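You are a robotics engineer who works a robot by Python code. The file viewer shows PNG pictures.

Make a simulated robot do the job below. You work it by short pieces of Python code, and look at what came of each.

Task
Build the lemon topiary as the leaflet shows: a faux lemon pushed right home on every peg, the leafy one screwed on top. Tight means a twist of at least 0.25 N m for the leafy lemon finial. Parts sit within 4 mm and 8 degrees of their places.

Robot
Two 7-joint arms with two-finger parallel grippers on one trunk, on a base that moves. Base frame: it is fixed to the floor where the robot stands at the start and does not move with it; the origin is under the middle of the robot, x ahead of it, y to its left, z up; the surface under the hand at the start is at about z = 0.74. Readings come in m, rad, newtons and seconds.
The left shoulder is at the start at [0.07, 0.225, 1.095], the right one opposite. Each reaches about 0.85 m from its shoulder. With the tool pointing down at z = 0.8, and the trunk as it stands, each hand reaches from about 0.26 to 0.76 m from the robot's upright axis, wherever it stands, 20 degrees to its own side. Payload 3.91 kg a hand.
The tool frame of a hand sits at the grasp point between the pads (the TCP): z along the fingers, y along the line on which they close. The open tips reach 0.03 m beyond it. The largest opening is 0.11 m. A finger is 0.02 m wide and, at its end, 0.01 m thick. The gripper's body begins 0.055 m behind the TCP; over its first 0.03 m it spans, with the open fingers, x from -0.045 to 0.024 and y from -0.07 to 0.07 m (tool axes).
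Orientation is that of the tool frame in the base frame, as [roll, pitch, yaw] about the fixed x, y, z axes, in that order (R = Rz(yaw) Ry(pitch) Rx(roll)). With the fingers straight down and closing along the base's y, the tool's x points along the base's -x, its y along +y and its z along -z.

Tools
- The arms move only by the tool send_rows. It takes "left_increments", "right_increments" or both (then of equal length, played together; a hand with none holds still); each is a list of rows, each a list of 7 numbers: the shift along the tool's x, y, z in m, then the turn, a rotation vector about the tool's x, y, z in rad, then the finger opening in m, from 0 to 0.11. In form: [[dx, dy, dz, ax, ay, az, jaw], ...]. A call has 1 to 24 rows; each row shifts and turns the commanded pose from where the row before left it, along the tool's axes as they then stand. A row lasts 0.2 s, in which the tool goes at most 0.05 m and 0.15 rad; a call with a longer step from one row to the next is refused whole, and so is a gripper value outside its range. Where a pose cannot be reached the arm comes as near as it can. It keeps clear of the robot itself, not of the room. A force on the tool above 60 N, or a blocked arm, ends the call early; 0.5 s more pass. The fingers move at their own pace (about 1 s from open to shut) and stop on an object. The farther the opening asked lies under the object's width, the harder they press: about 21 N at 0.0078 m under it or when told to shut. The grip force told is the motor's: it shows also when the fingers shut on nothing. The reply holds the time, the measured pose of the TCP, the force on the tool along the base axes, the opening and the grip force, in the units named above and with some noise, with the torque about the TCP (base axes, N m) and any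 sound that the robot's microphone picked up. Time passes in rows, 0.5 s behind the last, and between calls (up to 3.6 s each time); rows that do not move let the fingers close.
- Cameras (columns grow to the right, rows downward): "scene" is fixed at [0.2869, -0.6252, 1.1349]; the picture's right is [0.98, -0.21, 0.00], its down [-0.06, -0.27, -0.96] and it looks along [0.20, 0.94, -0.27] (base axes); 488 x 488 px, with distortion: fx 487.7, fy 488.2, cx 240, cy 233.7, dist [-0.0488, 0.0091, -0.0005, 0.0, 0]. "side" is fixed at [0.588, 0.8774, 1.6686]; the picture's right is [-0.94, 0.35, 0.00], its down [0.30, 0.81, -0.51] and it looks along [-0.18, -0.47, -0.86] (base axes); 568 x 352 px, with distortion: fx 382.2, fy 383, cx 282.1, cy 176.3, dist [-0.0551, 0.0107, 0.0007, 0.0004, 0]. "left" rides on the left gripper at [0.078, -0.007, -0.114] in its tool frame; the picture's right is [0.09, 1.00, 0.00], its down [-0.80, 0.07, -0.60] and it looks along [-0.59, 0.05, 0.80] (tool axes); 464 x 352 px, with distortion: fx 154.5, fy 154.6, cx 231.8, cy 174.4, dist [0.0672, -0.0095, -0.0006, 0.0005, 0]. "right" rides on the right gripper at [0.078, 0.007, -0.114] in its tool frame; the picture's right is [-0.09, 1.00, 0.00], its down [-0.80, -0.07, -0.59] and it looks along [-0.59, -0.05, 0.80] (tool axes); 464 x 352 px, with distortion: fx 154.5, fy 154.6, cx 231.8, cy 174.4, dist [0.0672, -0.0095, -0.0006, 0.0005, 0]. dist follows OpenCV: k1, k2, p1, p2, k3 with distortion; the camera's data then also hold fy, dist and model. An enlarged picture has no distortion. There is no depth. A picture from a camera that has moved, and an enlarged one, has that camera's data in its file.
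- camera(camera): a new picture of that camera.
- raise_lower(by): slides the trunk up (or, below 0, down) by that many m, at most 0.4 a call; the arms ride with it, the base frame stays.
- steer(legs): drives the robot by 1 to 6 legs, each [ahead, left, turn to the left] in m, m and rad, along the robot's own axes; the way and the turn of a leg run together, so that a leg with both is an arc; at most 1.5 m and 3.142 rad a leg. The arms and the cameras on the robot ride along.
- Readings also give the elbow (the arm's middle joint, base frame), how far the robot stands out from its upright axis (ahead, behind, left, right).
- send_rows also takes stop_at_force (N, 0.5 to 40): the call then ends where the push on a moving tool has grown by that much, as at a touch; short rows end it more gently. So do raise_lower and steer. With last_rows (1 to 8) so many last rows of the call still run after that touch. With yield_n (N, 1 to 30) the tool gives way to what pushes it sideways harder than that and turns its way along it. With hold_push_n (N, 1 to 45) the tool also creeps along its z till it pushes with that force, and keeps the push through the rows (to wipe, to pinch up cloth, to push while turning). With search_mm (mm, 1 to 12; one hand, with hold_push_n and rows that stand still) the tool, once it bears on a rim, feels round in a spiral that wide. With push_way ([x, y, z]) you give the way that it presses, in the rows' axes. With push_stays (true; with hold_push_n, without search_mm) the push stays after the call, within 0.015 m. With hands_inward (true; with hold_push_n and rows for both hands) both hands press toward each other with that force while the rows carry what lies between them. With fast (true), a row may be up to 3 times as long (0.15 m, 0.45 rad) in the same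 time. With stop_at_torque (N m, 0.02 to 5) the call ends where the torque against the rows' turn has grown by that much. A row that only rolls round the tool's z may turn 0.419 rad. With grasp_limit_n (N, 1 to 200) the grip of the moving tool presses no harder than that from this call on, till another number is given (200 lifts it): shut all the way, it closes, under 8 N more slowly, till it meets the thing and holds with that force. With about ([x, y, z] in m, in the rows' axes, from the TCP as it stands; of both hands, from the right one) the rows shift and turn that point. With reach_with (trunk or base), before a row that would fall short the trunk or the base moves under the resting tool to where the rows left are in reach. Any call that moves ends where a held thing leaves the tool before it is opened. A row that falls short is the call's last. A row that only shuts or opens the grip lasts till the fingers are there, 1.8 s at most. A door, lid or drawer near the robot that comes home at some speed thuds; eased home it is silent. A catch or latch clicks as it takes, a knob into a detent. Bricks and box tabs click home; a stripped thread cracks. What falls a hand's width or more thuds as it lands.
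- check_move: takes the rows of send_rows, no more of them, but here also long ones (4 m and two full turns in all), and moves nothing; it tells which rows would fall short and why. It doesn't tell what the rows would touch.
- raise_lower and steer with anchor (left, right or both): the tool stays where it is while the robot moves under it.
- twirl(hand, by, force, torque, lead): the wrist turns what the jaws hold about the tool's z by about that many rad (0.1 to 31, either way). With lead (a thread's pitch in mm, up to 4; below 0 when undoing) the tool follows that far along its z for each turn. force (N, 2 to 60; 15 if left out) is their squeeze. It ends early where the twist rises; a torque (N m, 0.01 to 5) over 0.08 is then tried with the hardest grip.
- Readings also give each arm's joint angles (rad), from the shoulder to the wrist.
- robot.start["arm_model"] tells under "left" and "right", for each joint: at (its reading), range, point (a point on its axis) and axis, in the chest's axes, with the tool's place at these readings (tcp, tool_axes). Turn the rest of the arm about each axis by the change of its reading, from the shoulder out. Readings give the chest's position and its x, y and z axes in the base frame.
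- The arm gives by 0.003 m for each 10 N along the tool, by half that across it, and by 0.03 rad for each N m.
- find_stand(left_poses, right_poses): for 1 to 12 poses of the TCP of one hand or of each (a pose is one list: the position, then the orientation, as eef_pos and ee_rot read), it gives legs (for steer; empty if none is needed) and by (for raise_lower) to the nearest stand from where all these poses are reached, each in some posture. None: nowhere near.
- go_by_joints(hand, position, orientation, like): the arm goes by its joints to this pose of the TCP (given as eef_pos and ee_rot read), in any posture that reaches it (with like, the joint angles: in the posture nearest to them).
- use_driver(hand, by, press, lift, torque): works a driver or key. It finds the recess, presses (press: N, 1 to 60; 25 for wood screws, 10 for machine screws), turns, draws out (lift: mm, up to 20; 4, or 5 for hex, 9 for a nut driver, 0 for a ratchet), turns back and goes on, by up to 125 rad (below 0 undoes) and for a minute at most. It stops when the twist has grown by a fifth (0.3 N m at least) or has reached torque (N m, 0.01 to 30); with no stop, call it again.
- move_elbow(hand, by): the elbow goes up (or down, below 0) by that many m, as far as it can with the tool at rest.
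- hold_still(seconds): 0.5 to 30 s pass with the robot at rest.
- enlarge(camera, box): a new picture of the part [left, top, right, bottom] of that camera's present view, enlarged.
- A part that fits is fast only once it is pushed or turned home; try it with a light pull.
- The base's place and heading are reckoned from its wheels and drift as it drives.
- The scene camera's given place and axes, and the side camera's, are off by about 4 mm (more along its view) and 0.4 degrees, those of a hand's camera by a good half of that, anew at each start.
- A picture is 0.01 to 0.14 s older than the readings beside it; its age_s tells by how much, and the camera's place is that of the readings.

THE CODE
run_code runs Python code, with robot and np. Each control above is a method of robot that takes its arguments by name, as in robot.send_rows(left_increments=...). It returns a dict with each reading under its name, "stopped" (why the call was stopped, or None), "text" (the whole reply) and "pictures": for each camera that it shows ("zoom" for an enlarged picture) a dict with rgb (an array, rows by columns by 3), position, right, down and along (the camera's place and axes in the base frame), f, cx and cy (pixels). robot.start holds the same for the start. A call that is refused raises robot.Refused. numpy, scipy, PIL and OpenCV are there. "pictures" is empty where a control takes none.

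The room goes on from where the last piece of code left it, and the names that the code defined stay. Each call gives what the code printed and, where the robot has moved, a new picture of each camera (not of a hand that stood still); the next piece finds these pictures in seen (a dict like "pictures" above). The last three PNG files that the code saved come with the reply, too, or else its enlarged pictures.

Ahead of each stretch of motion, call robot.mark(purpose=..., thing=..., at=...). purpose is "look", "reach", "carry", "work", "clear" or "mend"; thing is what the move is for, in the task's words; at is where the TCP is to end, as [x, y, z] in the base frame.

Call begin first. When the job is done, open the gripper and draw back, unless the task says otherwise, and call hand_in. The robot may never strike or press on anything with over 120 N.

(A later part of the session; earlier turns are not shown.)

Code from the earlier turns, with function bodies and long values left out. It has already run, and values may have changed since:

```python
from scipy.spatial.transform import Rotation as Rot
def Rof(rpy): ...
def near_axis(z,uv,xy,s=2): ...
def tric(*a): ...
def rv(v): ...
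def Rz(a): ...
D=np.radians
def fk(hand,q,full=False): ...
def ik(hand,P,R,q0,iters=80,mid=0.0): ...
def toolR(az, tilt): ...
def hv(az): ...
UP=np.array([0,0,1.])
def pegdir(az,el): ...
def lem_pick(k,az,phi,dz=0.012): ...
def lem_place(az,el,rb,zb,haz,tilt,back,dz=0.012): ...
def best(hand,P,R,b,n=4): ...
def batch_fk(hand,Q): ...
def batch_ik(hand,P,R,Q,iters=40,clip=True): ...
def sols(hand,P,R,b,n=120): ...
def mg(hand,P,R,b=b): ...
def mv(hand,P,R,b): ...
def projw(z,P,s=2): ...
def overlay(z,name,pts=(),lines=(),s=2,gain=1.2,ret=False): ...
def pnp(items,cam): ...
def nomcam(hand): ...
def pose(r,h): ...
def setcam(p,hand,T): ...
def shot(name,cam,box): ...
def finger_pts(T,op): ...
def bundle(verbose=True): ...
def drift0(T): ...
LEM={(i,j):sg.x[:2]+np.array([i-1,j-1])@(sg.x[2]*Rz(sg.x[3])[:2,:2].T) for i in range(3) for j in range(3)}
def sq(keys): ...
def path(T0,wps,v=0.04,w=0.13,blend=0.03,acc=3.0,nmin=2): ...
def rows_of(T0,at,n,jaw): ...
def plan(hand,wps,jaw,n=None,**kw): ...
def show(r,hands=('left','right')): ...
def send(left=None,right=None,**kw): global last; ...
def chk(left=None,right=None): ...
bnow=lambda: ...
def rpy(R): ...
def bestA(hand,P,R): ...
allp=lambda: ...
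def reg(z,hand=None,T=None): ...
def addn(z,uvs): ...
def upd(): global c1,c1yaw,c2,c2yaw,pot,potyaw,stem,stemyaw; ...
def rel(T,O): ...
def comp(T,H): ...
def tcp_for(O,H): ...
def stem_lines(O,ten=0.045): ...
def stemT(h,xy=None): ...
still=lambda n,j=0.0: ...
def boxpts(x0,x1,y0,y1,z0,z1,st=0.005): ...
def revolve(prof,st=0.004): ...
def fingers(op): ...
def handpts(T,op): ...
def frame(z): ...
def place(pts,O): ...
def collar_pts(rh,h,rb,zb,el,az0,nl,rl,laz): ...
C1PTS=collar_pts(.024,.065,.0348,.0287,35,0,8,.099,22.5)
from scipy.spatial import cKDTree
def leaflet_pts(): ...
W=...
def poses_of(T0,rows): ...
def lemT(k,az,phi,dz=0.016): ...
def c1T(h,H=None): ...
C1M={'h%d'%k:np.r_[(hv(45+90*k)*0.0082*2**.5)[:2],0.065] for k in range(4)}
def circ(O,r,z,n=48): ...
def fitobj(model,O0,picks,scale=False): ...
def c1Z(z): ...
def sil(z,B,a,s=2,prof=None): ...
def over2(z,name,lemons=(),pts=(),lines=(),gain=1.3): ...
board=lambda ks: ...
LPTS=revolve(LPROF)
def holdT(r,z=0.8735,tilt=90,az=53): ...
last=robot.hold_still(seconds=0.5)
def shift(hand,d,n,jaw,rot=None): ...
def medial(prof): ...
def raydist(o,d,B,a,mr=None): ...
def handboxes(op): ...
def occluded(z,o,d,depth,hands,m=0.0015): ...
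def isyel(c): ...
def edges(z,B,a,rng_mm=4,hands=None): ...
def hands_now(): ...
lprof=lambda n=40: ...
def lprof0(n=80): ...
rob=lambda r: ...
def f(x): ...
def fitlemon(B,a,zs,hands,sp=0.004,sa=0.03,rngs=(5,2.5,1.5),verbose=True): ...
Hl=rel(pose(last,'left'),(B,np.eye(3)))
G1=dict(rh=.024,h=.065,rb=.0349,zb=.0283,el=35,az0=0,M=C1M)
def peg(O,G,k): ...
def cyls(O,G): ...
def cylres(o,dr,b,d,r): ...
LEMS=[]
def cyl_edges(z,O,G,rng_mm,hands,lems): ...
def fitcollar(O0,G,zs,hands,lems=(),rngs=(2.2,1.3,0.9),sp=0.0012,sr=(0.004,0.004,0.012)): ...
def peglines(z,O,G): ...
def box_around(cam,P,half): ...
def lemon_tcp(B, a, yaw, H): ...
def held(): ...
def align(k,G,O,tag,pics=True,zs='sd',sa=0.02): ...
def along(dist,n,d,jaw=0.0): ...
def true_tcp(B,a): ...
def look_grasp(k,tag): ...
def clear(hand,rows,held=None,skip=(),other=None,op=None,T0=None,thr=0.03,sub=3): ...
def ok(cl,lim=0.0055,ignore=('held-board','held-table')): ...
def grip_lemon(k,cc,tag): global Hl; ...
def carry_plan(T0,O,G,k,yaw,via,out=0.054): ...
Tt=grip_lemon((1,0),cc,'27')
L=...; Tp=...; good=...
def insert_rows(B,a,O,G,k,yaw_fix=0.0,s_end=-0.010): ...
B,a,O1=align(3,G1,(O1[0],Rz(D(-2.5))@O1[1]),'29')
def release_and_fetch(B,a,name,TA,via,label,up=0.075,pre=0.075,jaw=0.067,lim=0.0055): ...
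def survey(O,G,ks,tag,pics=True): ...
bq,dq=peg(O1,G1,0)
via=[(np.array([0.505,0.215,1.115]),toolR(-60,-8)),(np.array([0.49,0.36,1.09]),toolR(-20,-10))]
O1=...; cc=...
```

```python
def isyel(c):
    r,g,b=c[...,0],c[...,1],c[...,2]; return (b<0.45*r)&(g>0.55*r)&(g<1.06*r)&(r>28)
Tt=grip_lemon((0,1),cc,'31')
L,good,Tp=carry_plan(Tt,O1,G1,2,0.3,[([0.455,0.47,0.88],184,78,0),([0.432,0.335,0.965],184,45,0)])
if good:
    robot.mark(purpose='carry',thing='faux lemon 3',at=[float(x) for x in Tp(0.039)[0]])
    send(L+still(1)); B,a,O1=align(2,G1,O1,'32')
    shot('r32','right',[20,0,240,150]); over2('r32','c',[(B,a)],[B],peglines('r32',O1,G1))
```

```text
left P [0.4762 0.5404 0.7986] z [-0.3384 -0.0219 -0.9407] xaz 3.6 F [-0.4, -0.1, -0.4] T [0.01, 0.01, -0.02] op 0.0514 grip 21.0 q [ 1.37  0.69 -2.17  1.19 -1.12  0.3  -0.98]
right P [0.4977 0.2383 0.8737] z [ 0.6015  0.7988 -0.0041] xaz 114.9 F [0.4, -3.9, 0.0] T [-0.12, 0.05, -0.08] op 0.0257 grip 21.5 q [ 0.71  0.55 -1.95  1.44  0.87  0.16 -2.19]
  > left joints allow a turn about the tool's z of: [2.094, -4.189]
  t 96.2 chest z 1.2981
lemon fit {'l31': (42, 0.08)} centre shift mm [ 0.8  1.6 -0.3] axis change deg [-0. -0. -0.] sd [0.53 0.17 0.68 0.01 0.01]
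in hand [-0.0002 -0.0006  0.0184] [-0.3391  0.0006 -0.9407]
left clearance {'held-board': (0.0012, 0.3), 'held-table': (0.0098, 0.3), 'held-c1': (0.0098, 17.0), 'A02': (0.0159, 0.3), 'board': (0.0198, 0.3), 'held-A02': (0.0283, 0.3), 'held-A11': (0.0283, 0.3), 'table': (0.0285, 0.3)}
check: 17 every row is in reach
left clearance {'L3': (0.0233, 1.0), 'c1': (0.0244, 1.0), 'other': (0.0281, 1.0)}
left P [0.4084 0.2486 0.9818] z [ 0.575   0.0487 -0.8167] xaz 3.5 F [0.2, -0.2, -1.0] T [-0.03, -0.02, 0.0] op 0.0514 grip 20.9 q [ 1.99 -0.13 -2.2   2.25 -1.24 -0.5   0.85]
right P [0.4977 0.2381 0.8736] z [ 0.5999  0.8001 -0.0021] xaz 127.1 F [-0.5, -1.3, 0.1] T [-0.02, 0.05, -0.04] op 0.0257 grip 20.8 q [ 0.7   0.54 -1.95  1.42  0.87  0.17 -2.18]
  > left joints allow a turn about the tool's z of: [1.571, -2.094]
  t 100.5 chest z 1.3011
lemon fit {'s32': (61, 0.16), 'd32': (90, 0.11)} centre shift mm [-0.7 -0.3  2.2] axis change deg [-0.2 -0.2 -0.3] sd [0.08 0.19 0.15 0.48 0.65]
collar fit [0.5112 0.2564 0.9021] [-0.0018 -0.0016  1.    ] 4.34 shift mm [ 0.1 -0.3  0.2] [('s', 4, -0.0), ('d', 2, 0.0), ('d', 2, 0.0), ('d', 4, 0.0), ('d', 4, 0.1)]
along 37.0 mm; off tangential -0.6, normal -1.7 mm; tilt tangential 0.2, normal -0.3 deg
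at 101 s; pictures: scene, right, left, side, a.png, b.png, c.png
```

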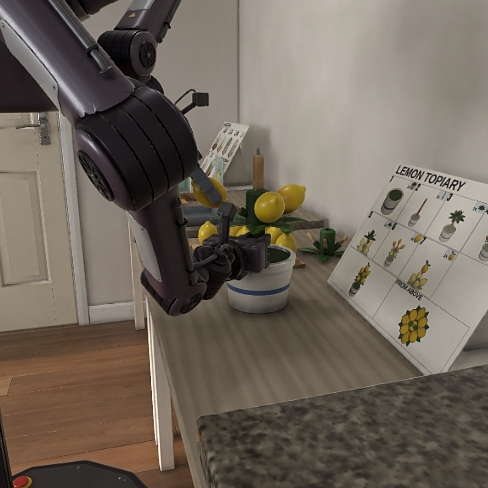

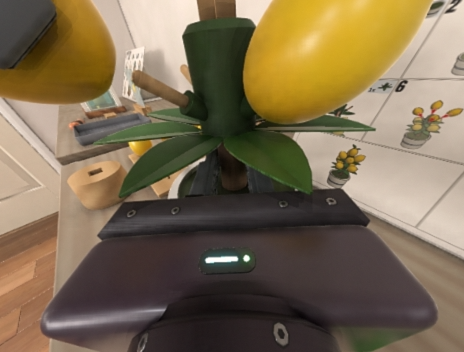

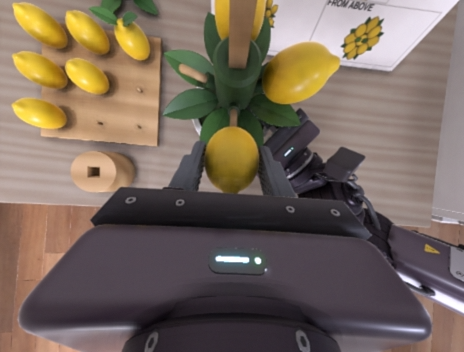

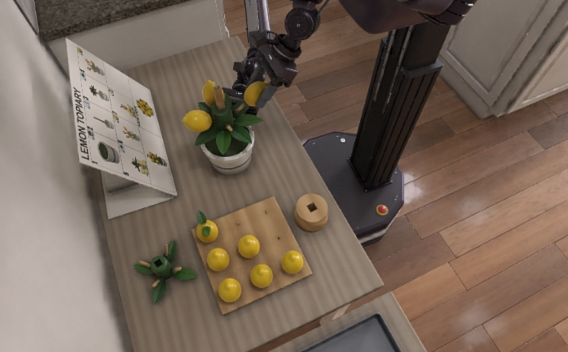

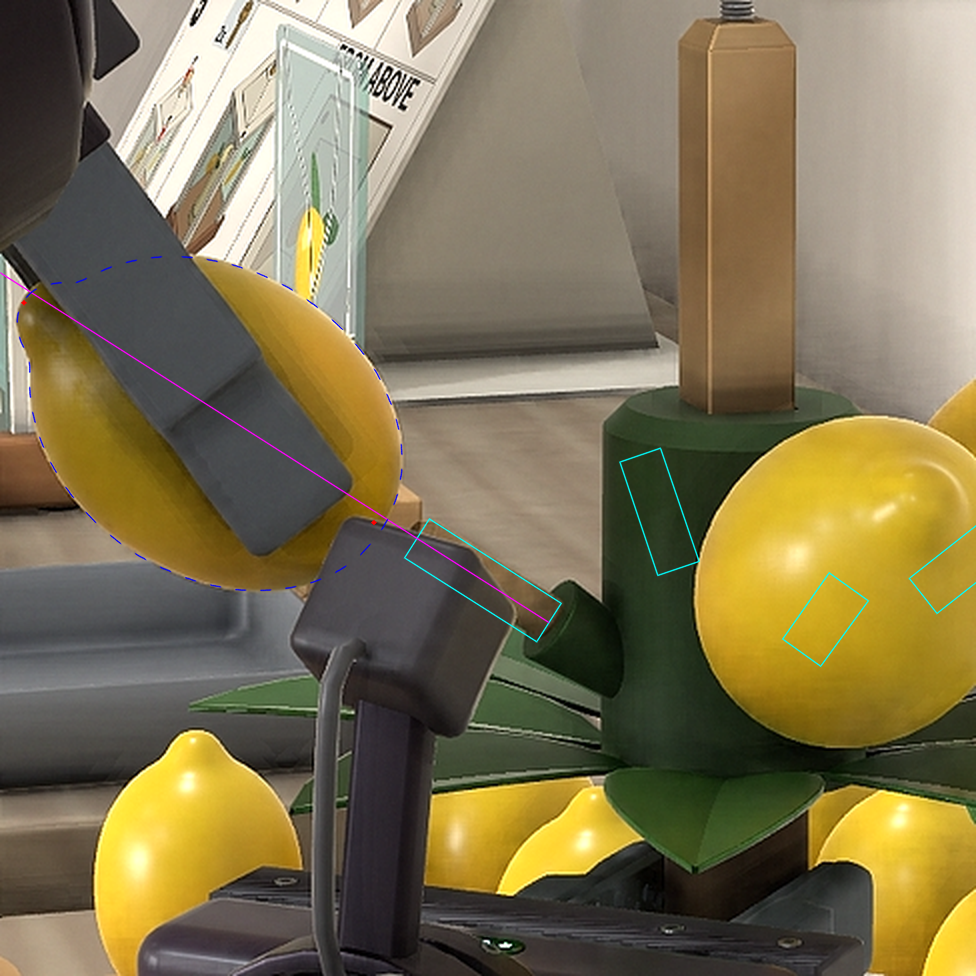

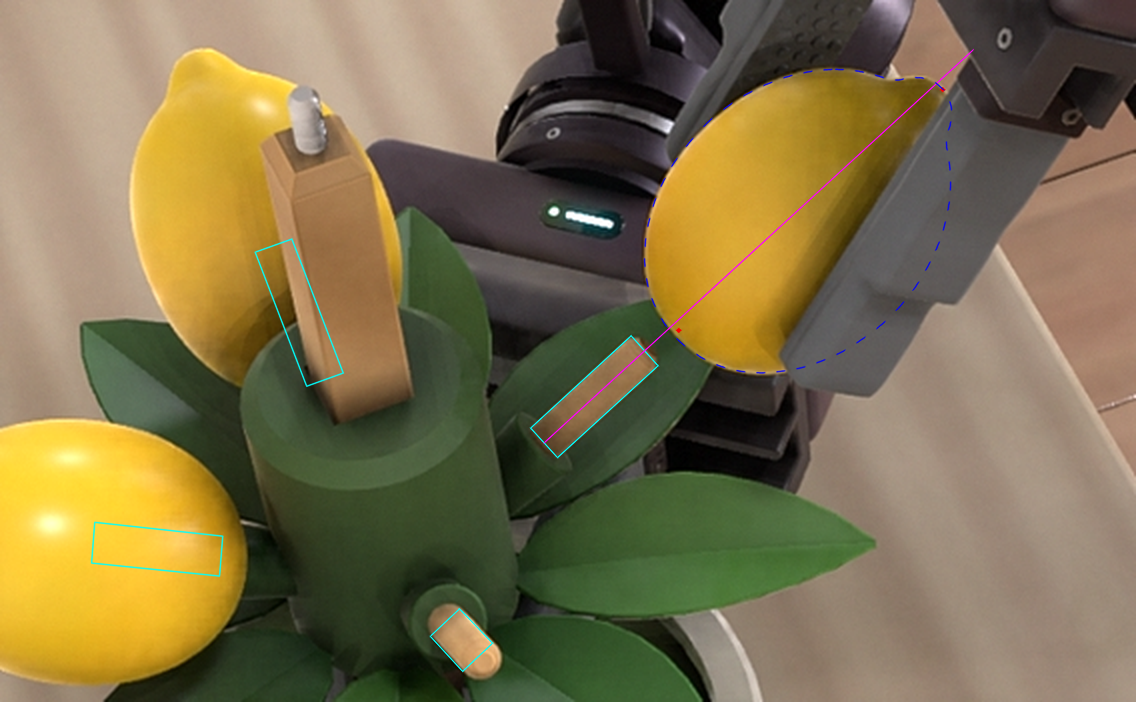

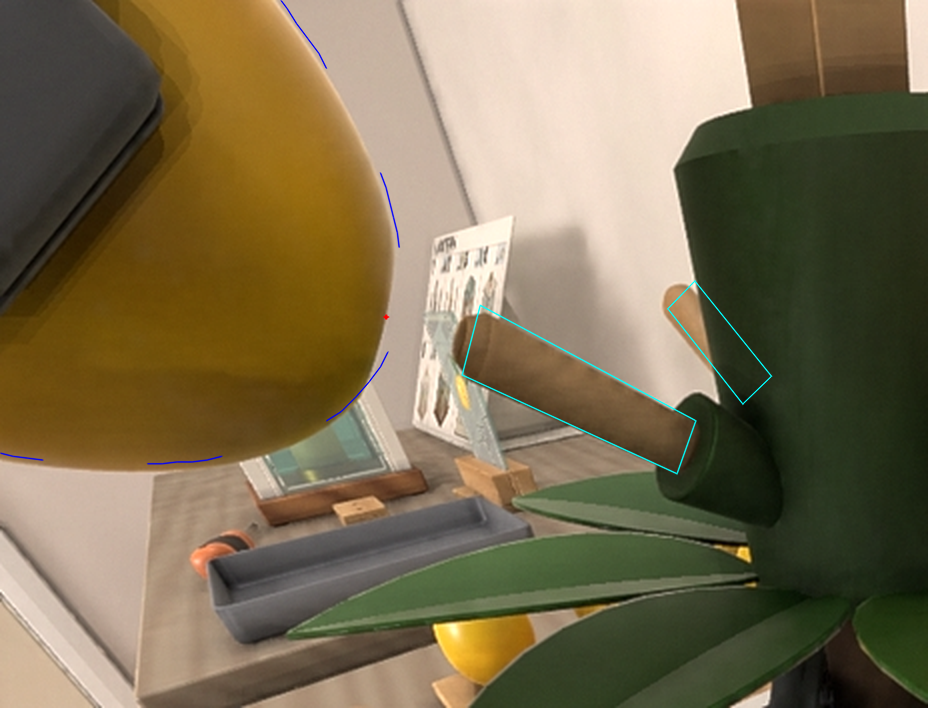

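```python
robot.mark(purpose='work',thing='faux lemon 3',at=[float(x) for x in Tp(0)[0]])
r=send(insert_rows(B,a,O1,G1,2,s_end=-0.012),stop_at_force=8)
B,a,O1=align(2,G1,O1,'33')
shot('l33','left',[150,40,320,200]); over2('l33','c')
```

```text
STOPPED: stopped in row 14 (left hand): the force on the tool changed by as much as was asked; the commanded pose now lies on the row's line, as far along as the tool got
left P [0.4407 0.2515 0.9621] z [ 0.5751  0.0476 -0.8167] xaz 3.4 F [-0.4, -1.1, 1.4] T [0.01, 0.01, 0.0] op 0.0514 grip 21.3 q [ 1.94 -0.08 -2.29  2.15 -1.13 -0.55  0.67]
right P [0.4987 0.2405 0.8752] z [ 0.6063  0.7952 -0.0015] xaz 119.6 F [-0.2, -0.7, 2.3] T [0.02, -0.03, -0.01] op 0.0257 grip 20.7 q [ 0.7   0.54 -1.95  1.42  0.87  0.17 -2.18]
  > left joints allow a turn about the tool's z of: [1.396, -2.443]
  > stopped in row 14 (left hand): the force on the tool changed by as much as was asked; the commanded pose now lies on the row's line, as far along as the tool got
  t 103.9 chest z 1.3011
lemon fit {'s33': (52, 0.09), 'd33': (90, 0.11)} centre shift mm [ 0.2 -0.9  0.4] axis change deg [-0.3 -0.2 -0.5] sd [0.1  0.16 0.14 0.8  0.62]
collar fit [0.5123 0.2561 0.9021] [-0.0013 -0.0018  1.    ] 4.34 shift mm [ 1.1 -0.3  0. ] [('s', 4, -0.0), ('d', 4, 0.0), ('d', 4, 0.2)]
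along -1.8 mm; off tangential -0.6, normal -0.8 mm; tilt tangential 0.1, normal -0.5 deg
at 104 s; pictures: scene, right, left, side, a.png, b.png, c.png
```

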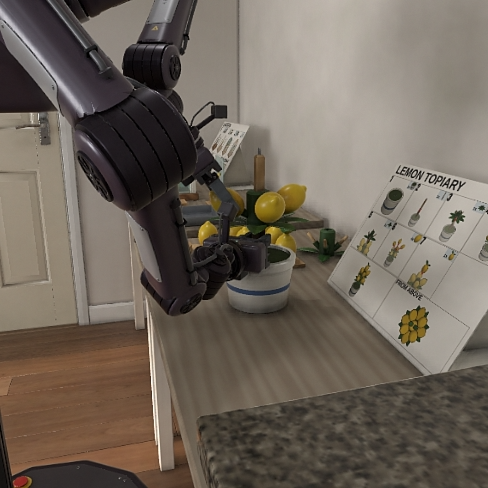

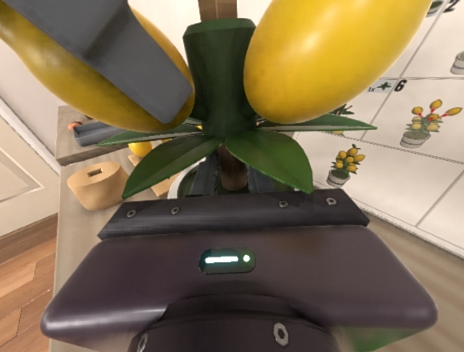

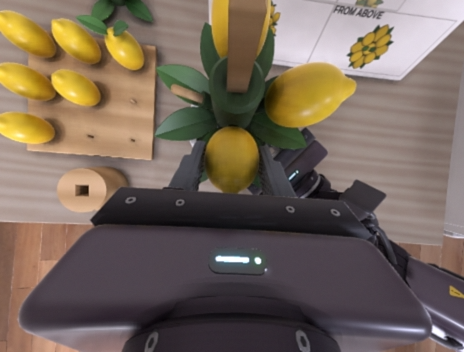

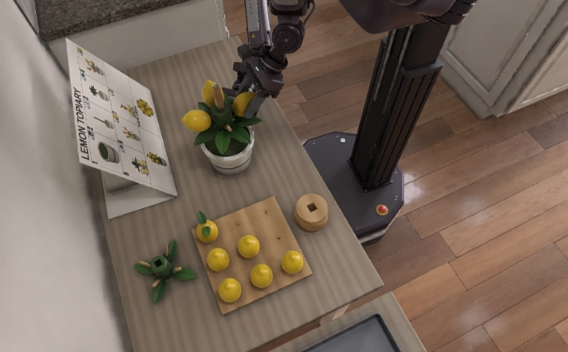

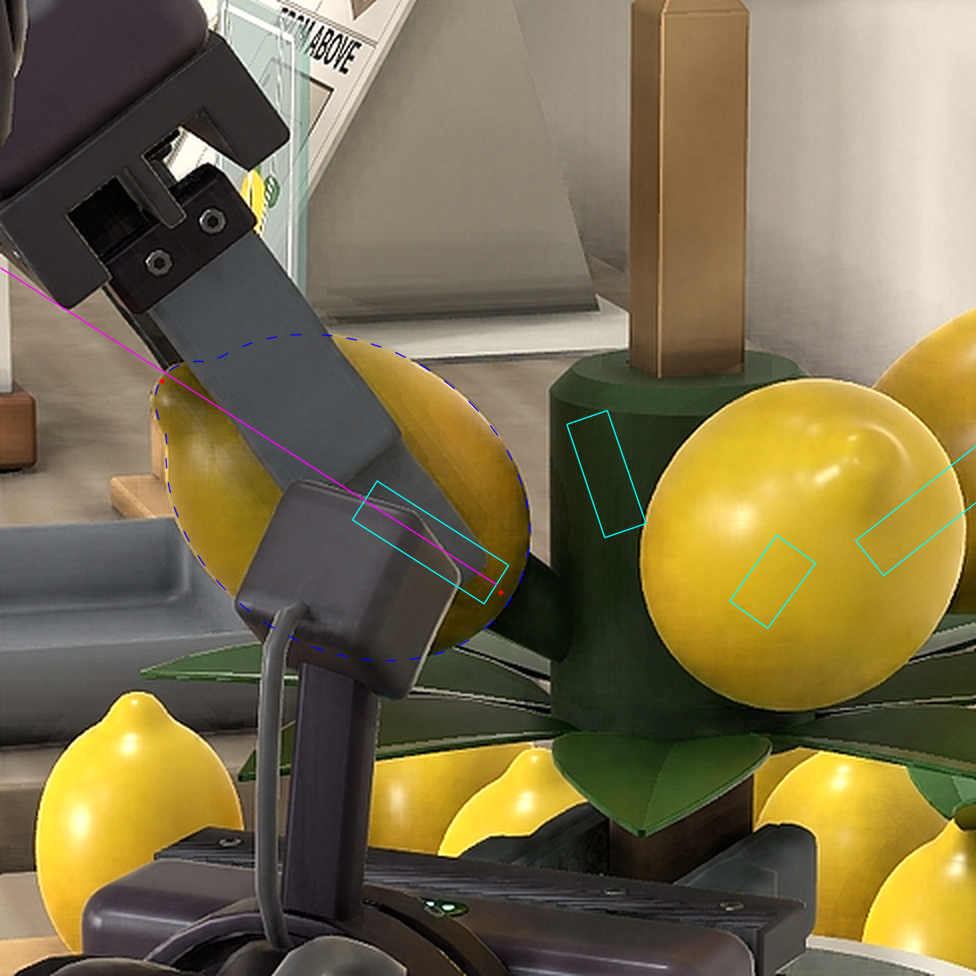

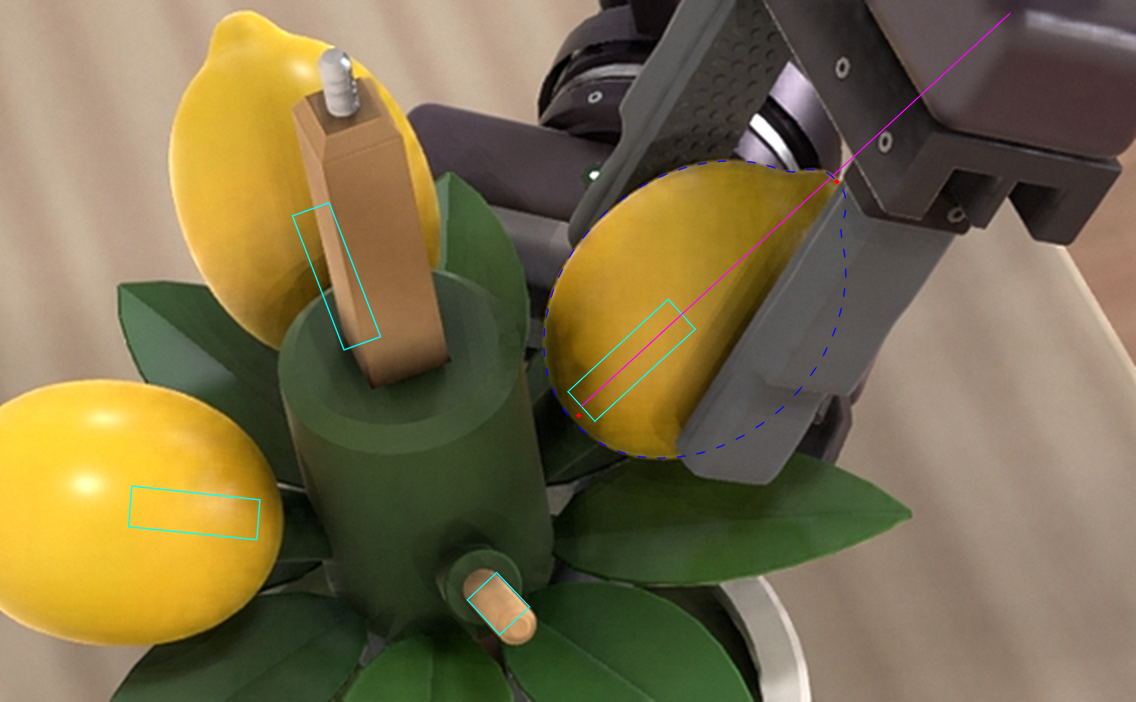

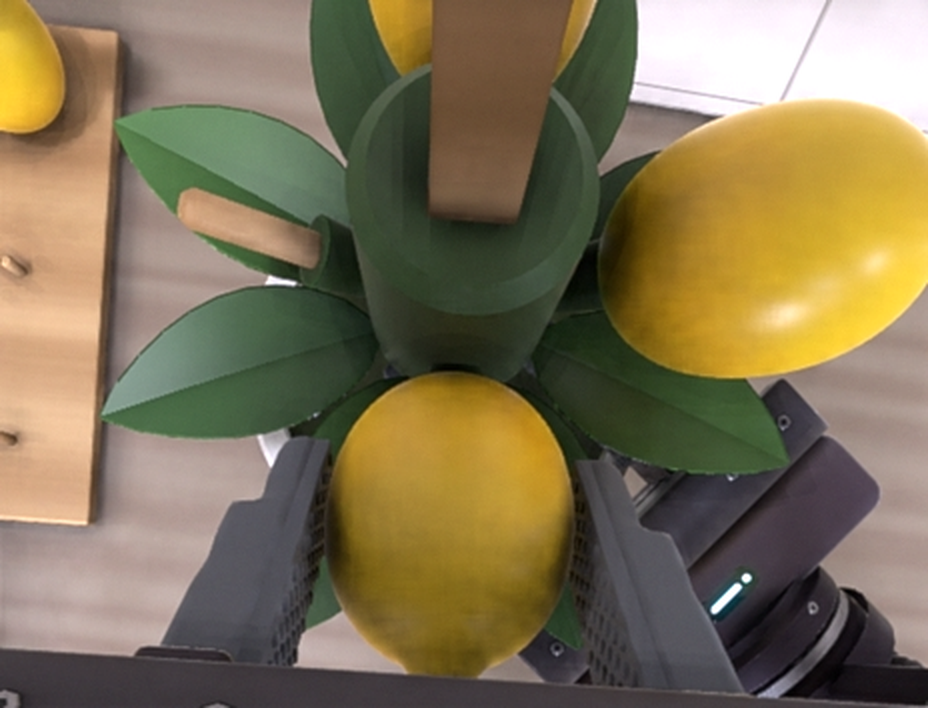

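```python
via=[(np.array([0.42,0.40,1.0]),toolR(-12,12))]
if release_and_fetch(B,a,'L2',lemT((0,2),-41,-20),via,('faux lemon 3','faux lemon 4'),up=0.06):
    cc=look_grasp((0,2),'34'); O1=survey(O1,G1,[0,2,3],'34')
```

```text
left clearance {'L2': (0.0066, 5.0), 'A02': (0.0075, 17.0), 'board': (0.0165, 19.0), 'A12': (0.0175, 19.0), 'L3': (0.0223, 0.3), 'c1': (0.0236, 0.3), 'other': (0.0249, 0.3), 'table': (0.0251, 19.0)}
check: 19 every row is in reach
left P [0.4423 0.2497 0.9614] z [ 0.575   0.0496 -0.8167] xaz 3.4 F [0.3, -0.1, -0.2] T [-0.02, 0.02, 0.0] op 0.0662 grip 0.0 q [ 1.94 -0.09 -2.29  2.14 -1.13 -0.55  0.67]
right P [0.4987 0.2404 0.8751] z [0.6039 0.7971 0.0001] xaz 146.5 F [-0.2, -1.4, 2.5] T [0.05, -0.08, -0.06] op 0.0257 grip 21.3 q [ 0.7   0.54 -1.95  1.42  0.87  0.17 -2.18]
  > left joints allow a turn about the tool's z of: [1.396, -2.443]
  t 104.6 chest z 1.3011
left P [0.4671 0.6171 0.796 ] z [-0.2562  0.2208 -0.9411] xaz -40.9 F [0.5, 0.6, 0.6] T [0.02, 0.0, -0.01] op 0.0662 grip 0.0 q [ 1.39  0.76 -2.24  1.25 -1.12  0.04 -1.74]
right P [0.4986 0.2406 0.8752] z [ 0.6047  0.7964 -0.003 ] xaz 111.9 F [-1.5, -3.9, 2.9] T [0.01, -0.03, -0.06] op 0.0257 grip 20.7 q [ 0.7   0.55 -1.95  1.43  0.87  0.16 -2.18]
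  > left joints allow a turn about the tool's z of: [1.396, -4.887]
  t 109.3 chest z 1.2984
lemon fit {'l34': (94, 0.17)} centre shift mm [ 0.9  2.  -0.1] axis change deg [-0.  0. -0.] sd [0.27 0.22 0.41 0.01 0.01]
lemon centre in tool [ 0.0006 -0.0013  0.0151]
collar fit [0.5126 0.2563 0.9021] [-0.0015 -0.0016  1.    ] 4.34 shift mm [0.3 0.2 0. ] [('s', 4, 0.0), ('d', 4, 0.0), ('d', 4, 0.1)]
peg 0 along mm -1.2 off 1.8 angle 3.7
peg 2 along mm -1.3 off 0.9 angle 1.2
peg 3 along mm -1.9 off 0.7 angle 0.7
at 109 s; pictures: scene, right, left, side, c.png, a.png, b.png
```

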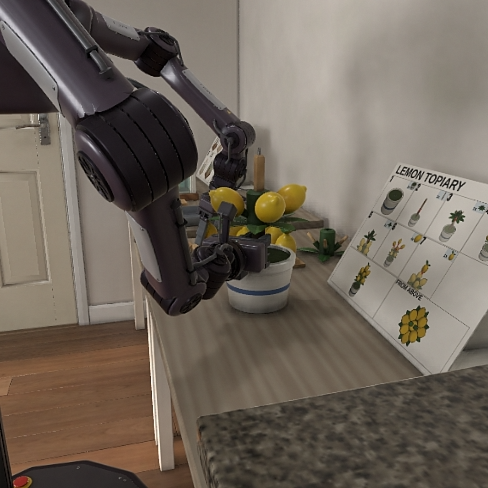

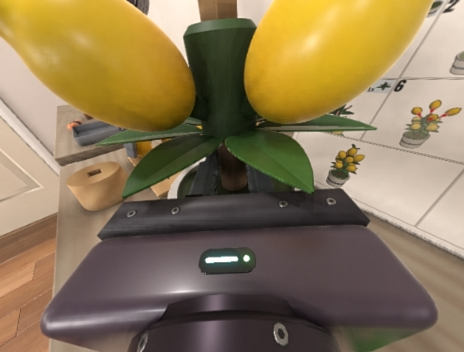

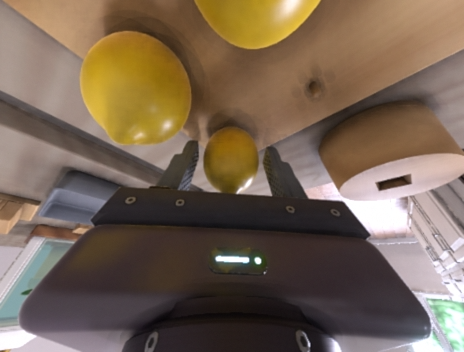

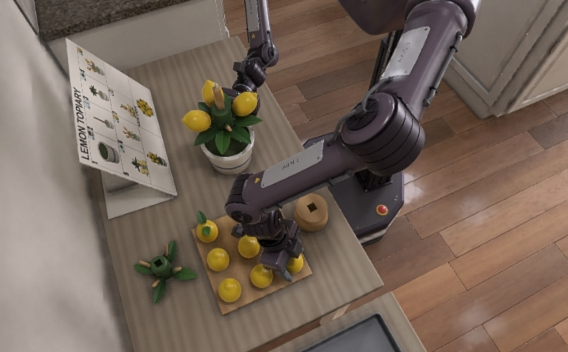

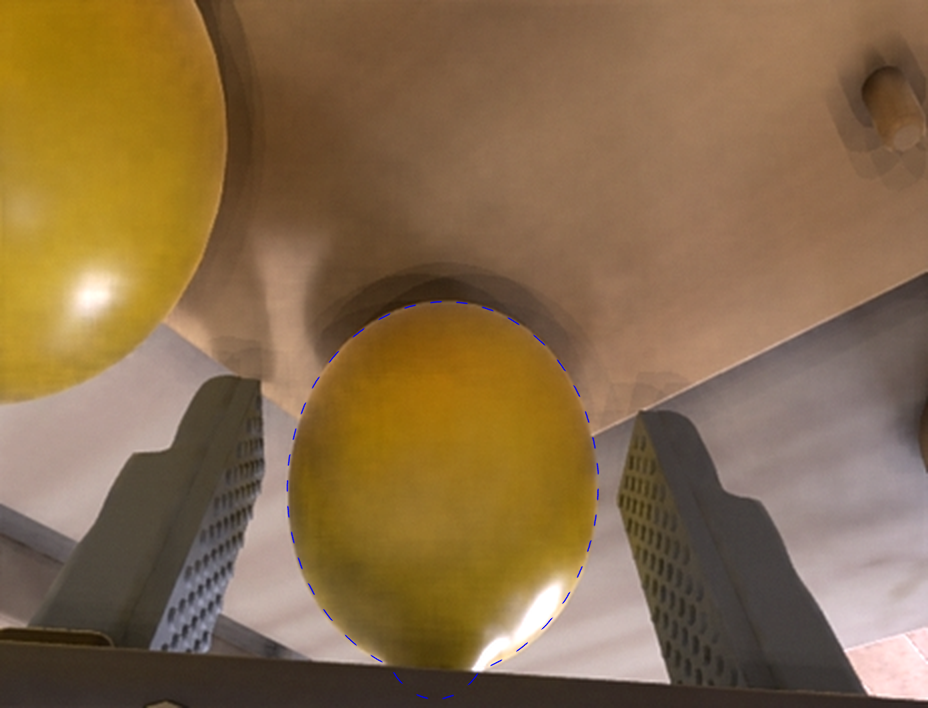

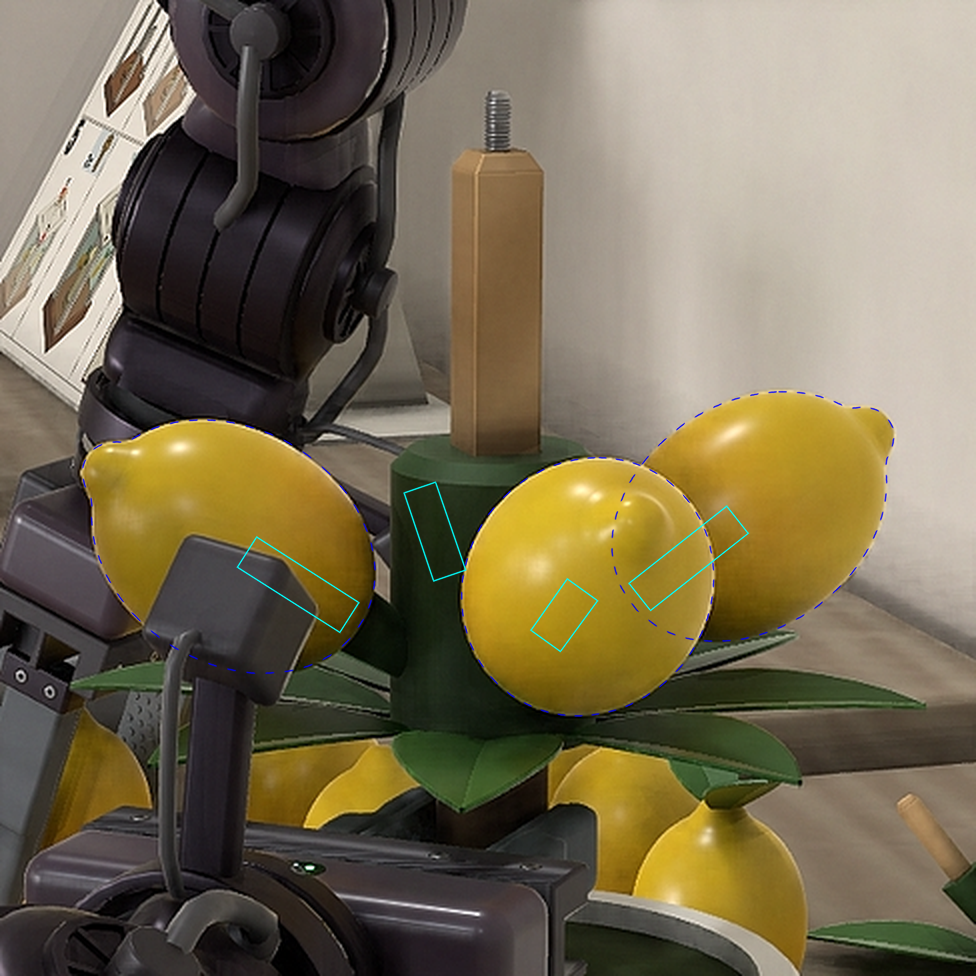

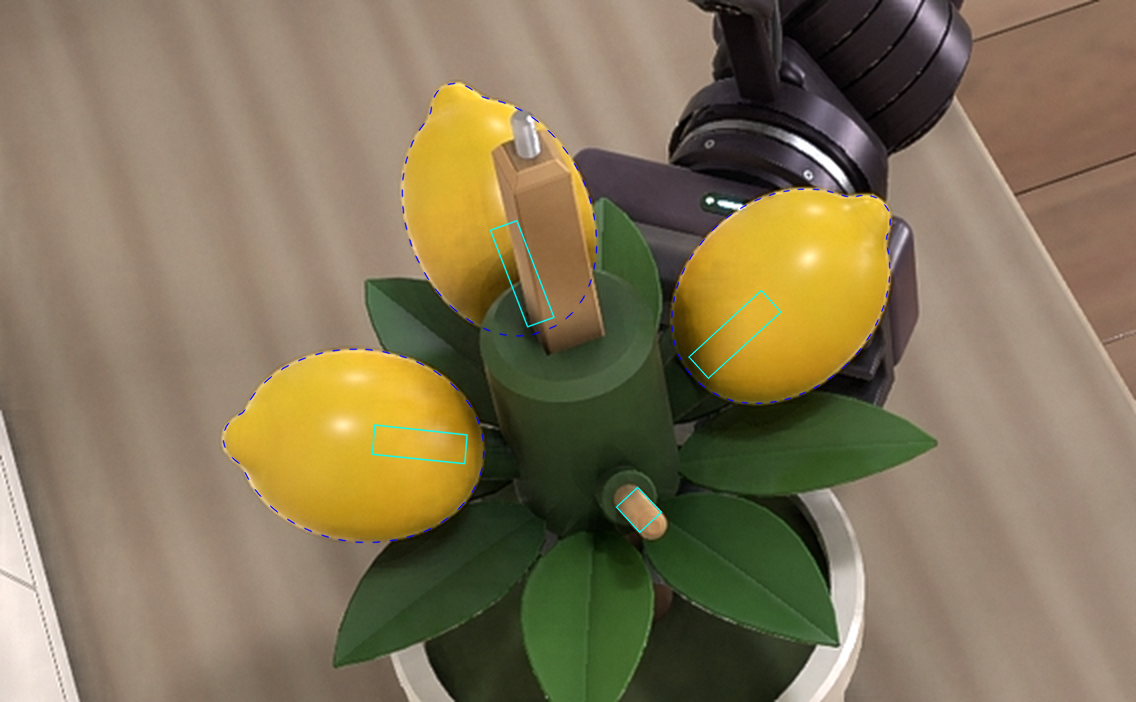

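```python
Tt=grip_lemon((0,2),cc,'35')
L,good,Tp=carry_plan(Tt,O1,G1,1,-45,[([0.48,0.55,0.87],94,80,-10),([0.50,0.41,0.965],94,48,-35)])
if good:
    robot.mark(purpose='carry',thing='faux lemon 4',at=[float(x) for x in Tp(0.039)[0]])
    send(L+still(1)); B,a=held()
    shot('s36','scene',box_around('scene',B+0.02*a,0.085)); shot('d36','side',box_around('side',B,0.08)); shot('l36','left',[120,0,350,200])
    for z,nm in(('s36','a'),('d36','b'),('l36','c')): over2(z,nm,[(B,a)],[B]+[O1[0]+O1[1]@v for v in C1M.values()]+finger_pts(pose(last,'left'),0.052),peglines(z,O1,G1),gain=1.4)
```

```text
left P [0.4665 0.6171 0.795 ] z [-0.2612  0.2194 -0.94  ] xaz -41.0 F [0.3, -0.1, -0.1] T [0.0, 0.02, 0.02] op 0.0506 grip 21.3 q [ 1.39  0.76 -2.24  1.24 -1.12  0.05 -1.74]
right P [0.4986 0.2406 0.8752] z [ 0.6031  0.7977 -0.003 ] xaz 111.3 F [-1.2, -4.0, 3.6] T [-0.04, -0.08, -0.06] op 0.0257 grip 21.1 q [ 0.7   0.55 -1.95  1.43  0.87  0.16 -2.18]
  > left joints allow a turn about the tool's z of: [1.396, -4.887]
  t 111.2 chest z 1.2984
lemon fit {'l35': (47, 0.07)} centre shift mm [ 0.2  1.1 -0.6] axis change deg [-0.  0. -0.] sd [0.45 0.35 0.69 0.01 0.01]
in hand [ 0.001  -0.0006  0.0145] [-0.341   0.0053 -0.94  ]
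left clearance {'held-board': (0.0015, 0.3), 'held-table': (0.0097, 0.3), 'held-c1': (0.0099, 17.0), 'board': (0.0163, 0.3), 'A12': (0.0206, 0.3), 'table': (0.0251, 0.3), 'held-A12': (0.0283, 0.3)}
check: 17 every row is in reach
left clearance {'c1': (0.0206, 1.0), 'L0': (0.0225, 1.0), 'L2': (0.0225, 1.0)}
left P [0.5046 0.3585 0.9827] z [ 0.0499 -0.5675 -0.8219] xaz -85.9 F [-0.9, -0.1, 0.0] T [0.0, -0.01, -0.02] op 0.0506 grip 20.5 q [ 1.59  1.06 -1.91  1.9  -0.77  0.27 -2.21]
right P [0.4986 0.2406 0.8752] z [ 0.6071  0.7946 -0.0013] xaz 114.4 F [-0.2, -3.6, 2.9] T [0.0, -0.06, -0.1] op 0.0257 grip 20.8 q [ 0.7   0.54 -1.95  1.43  0.87  0.17 -2.18]
  > left joints allow a turn about the tool's z of: [0.873, -5.411]
  t 114.9 chest z 1.2993
at 115 s; pictures: scene, left, side, a.png, b.png, c.png
```

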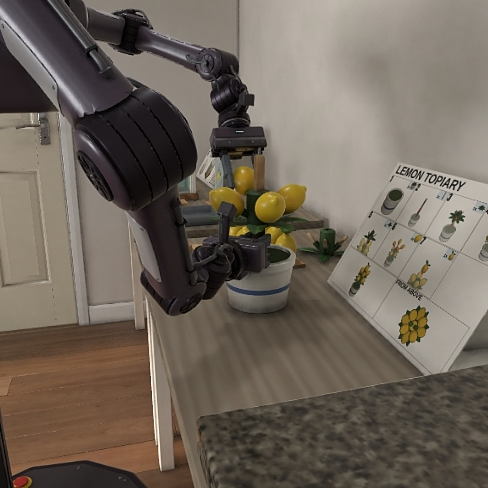

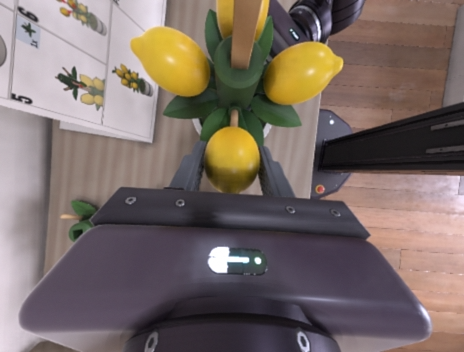

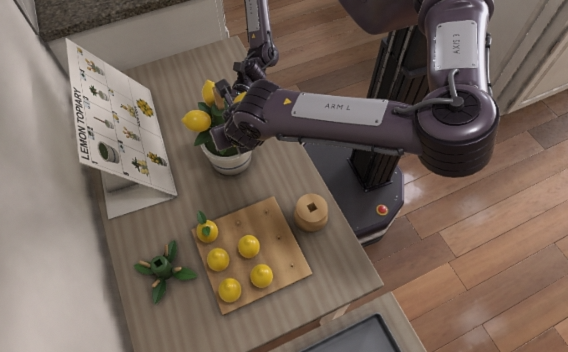

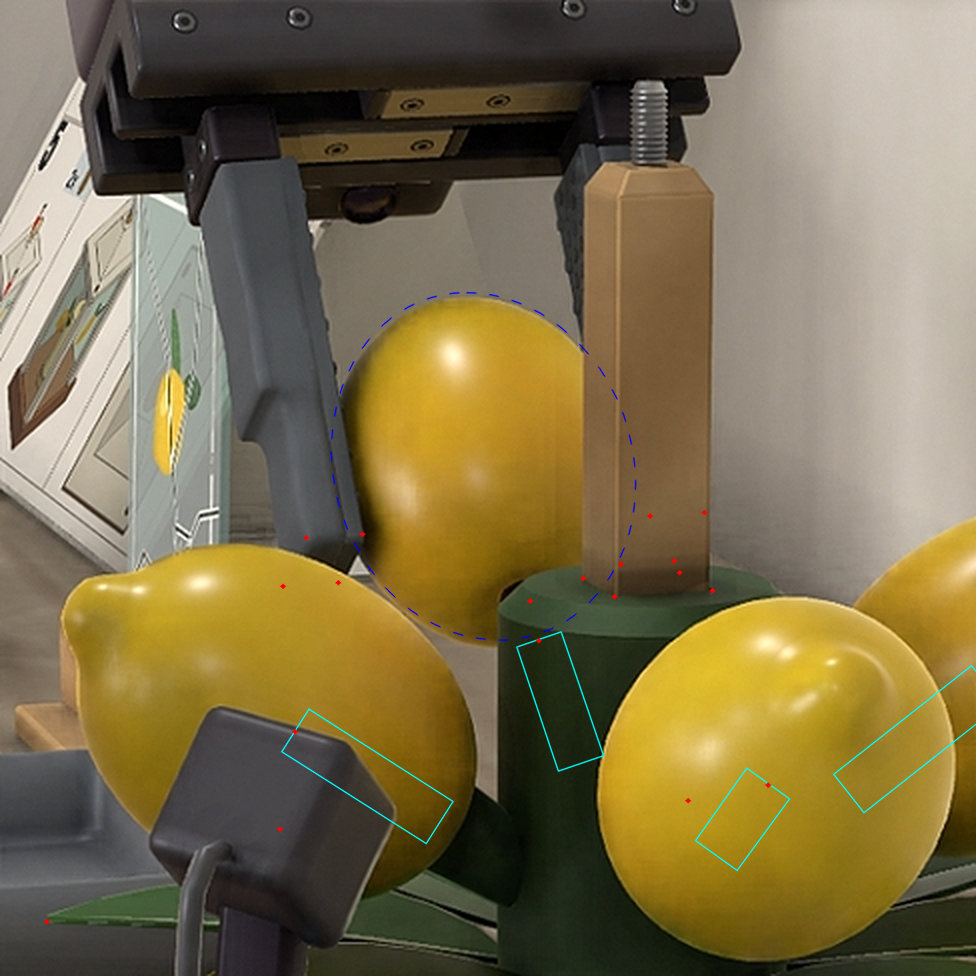

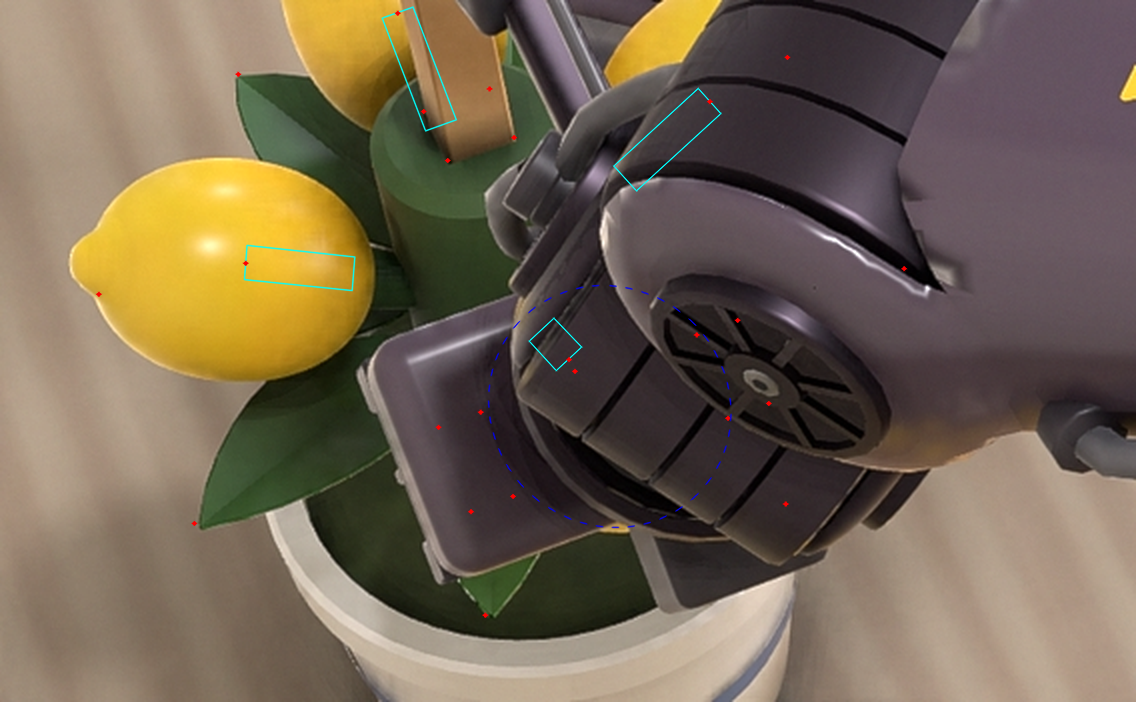

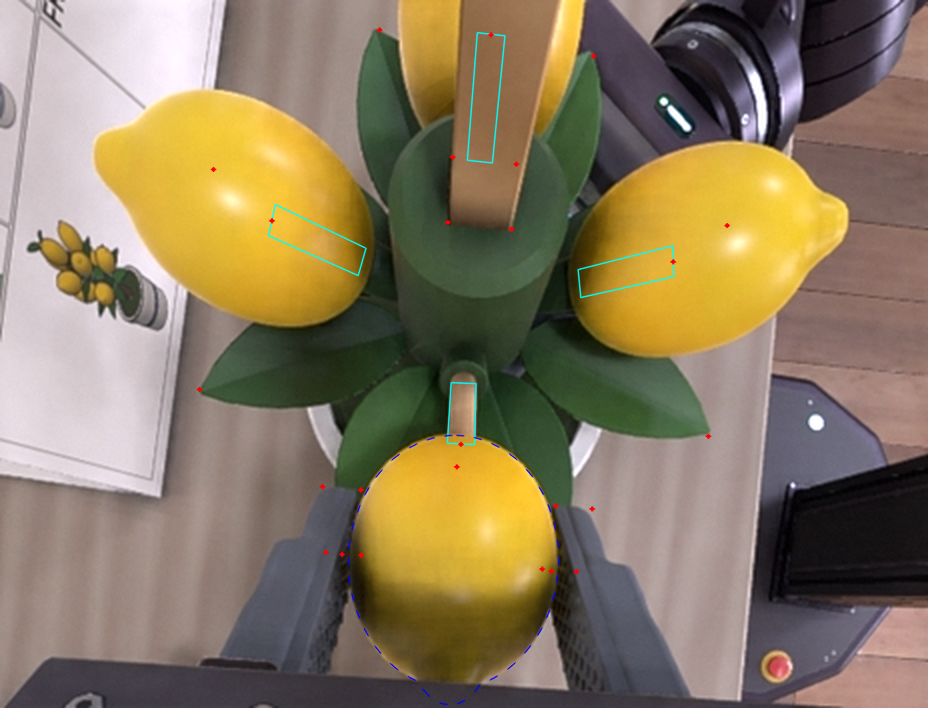

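```python
Ol=fitobj(C1M,O1,{'l36':[(378,29),(594,52),(199,390),(710,435),(451,224),(512,229)]})
B,a=fitlemon(*held(),['s36','l36'],hands_now(),sa=0.01,sp=0.002,rngs=(3,2,1.5))
def report(B,a,O,G,k):
    b,d=peg(O,G,k); s_=(B-b)@d; e=B-b-s_*d; t=np.cross(UP,d); t/=np.linalg.norm(t); n=np.cross(d,t)
    print('along %.1f mm; off tangential %.1f, normal %.1f mm; tilt tangential %.1f, normal %.1f deg'%(s_*1000,e@t*1000,e@n*1000,np.degrees(a@t),np.degrees(a@n))); return np.linalg.norm(e)
e=report(B,a,O1,G1,1); report(B,a,Ol,G1,1)
over2('s36','a',[(B,a)],[B],peglines('s36',O1,G1),gain=1.4)
if e<0.0035:
    robot.mark(purpose='work',thing='faux lemon 4',at=[float(x) for x in Tp(0)[0]])
    Hl=rel(pose(last,'left'),(B,frame(a)))
    r=send(insert_rows(B,a,O1,G1,1,s_end=-0.012),stop_at_force=8)
    B,a=held(); shot('s37','scene',box_around('scene',B+0.02*a,0.085)); shot('l37','left',[120,0,350,200])
    B,a=fitlemon(B,a,['s37','l37'],hands_now(),sa=0.01,sp=0.002,rngs=(3,2,1.5)); report(B,a,O1,G1,1)
    for z,nm in(('s37','b'),('l37','c')): over2(z,nm,[(B,a)],[B]+[O1[0]+O1[1]@v for v in C1M.values()],peglines(z,O1,G1),gain=1.4)
```

```text
fit ['l36'] shift [-0.0004  0.0002  0.0006] rot [-0.0049 -0.0016  0.0054] scale 0.0 rms 0.7 -> [0.5122 0.2566 0.9027] [-0.0032  0.0033  1.    ] 4.65
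lemon fit {'s36': (61, 0.13), 'l36': (75, 0.03)} centre shift mm [ 0.1 -0.5 -0.9] axis change deg [ 0.  -0.1  0.1] sd [0.11 0.13 0.12 0.47 0.5 ]
along 37.5 mm; off tangential -0.9, normal -0.8 mm; tilt tangential 0.5, normal 0.4 deg
along 36.9 mm; off tangential -1.7, normal -0.8 mm; tilt tangential 0.2, normal 0.7 deg
STOPPED: stopped in row 14 (left hand): the force on the tool changed by as much as was asked; the commanded pose now lies on the row's line, as far along as the tool got
left P [0.5069 0.3254 0.9605] z [ 0.0499 -0.5675 -0.8219] xaz -85.9 F [0.1, -0.1, -1.1] T [0.04, -0.02, -0.03] op 0.0511 grip 20.7 q [ 1.52  0.96 -1.9   1.87 -0.72  0.21 -2.17]
right P [0.4987 0.2403 0.8752] z [ 0.6046  0.7966 -0.0018] xaz 48.3 F [-1.2, 0.9, 0.9] T [0.0, 0.01, 0.05] op 0.0257 grip 21.6 q [ 0.7   0.55 -1.95  1.43  0.87  0.17 -2.18]
  > left joints allow a turn about the tool's z of: [0.873, -5.411]
  > stopped in row 14 (left hand): the force on the tool changed by as much as was asked; the commanded pose now lies on the row's line, as far along as the tool got
  t 118.2 chest z 1.2996
lemon fit {'s37': (36, 0.12), 'l37': (77, 0.22)} centre shift mm [-0.1  0.1  0.4] axis change deg [-0.3  0.  -0.1] sd [0.12 0.14 0.15 0.48 0.49]
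along -2.1 mm; off tangential -0.8, normal 0.4 mm; tilt tangential 0.8, normal 0.3 deg
at 118 s; pictures: scene, right, left, side, a.png, b.png, c.png
```

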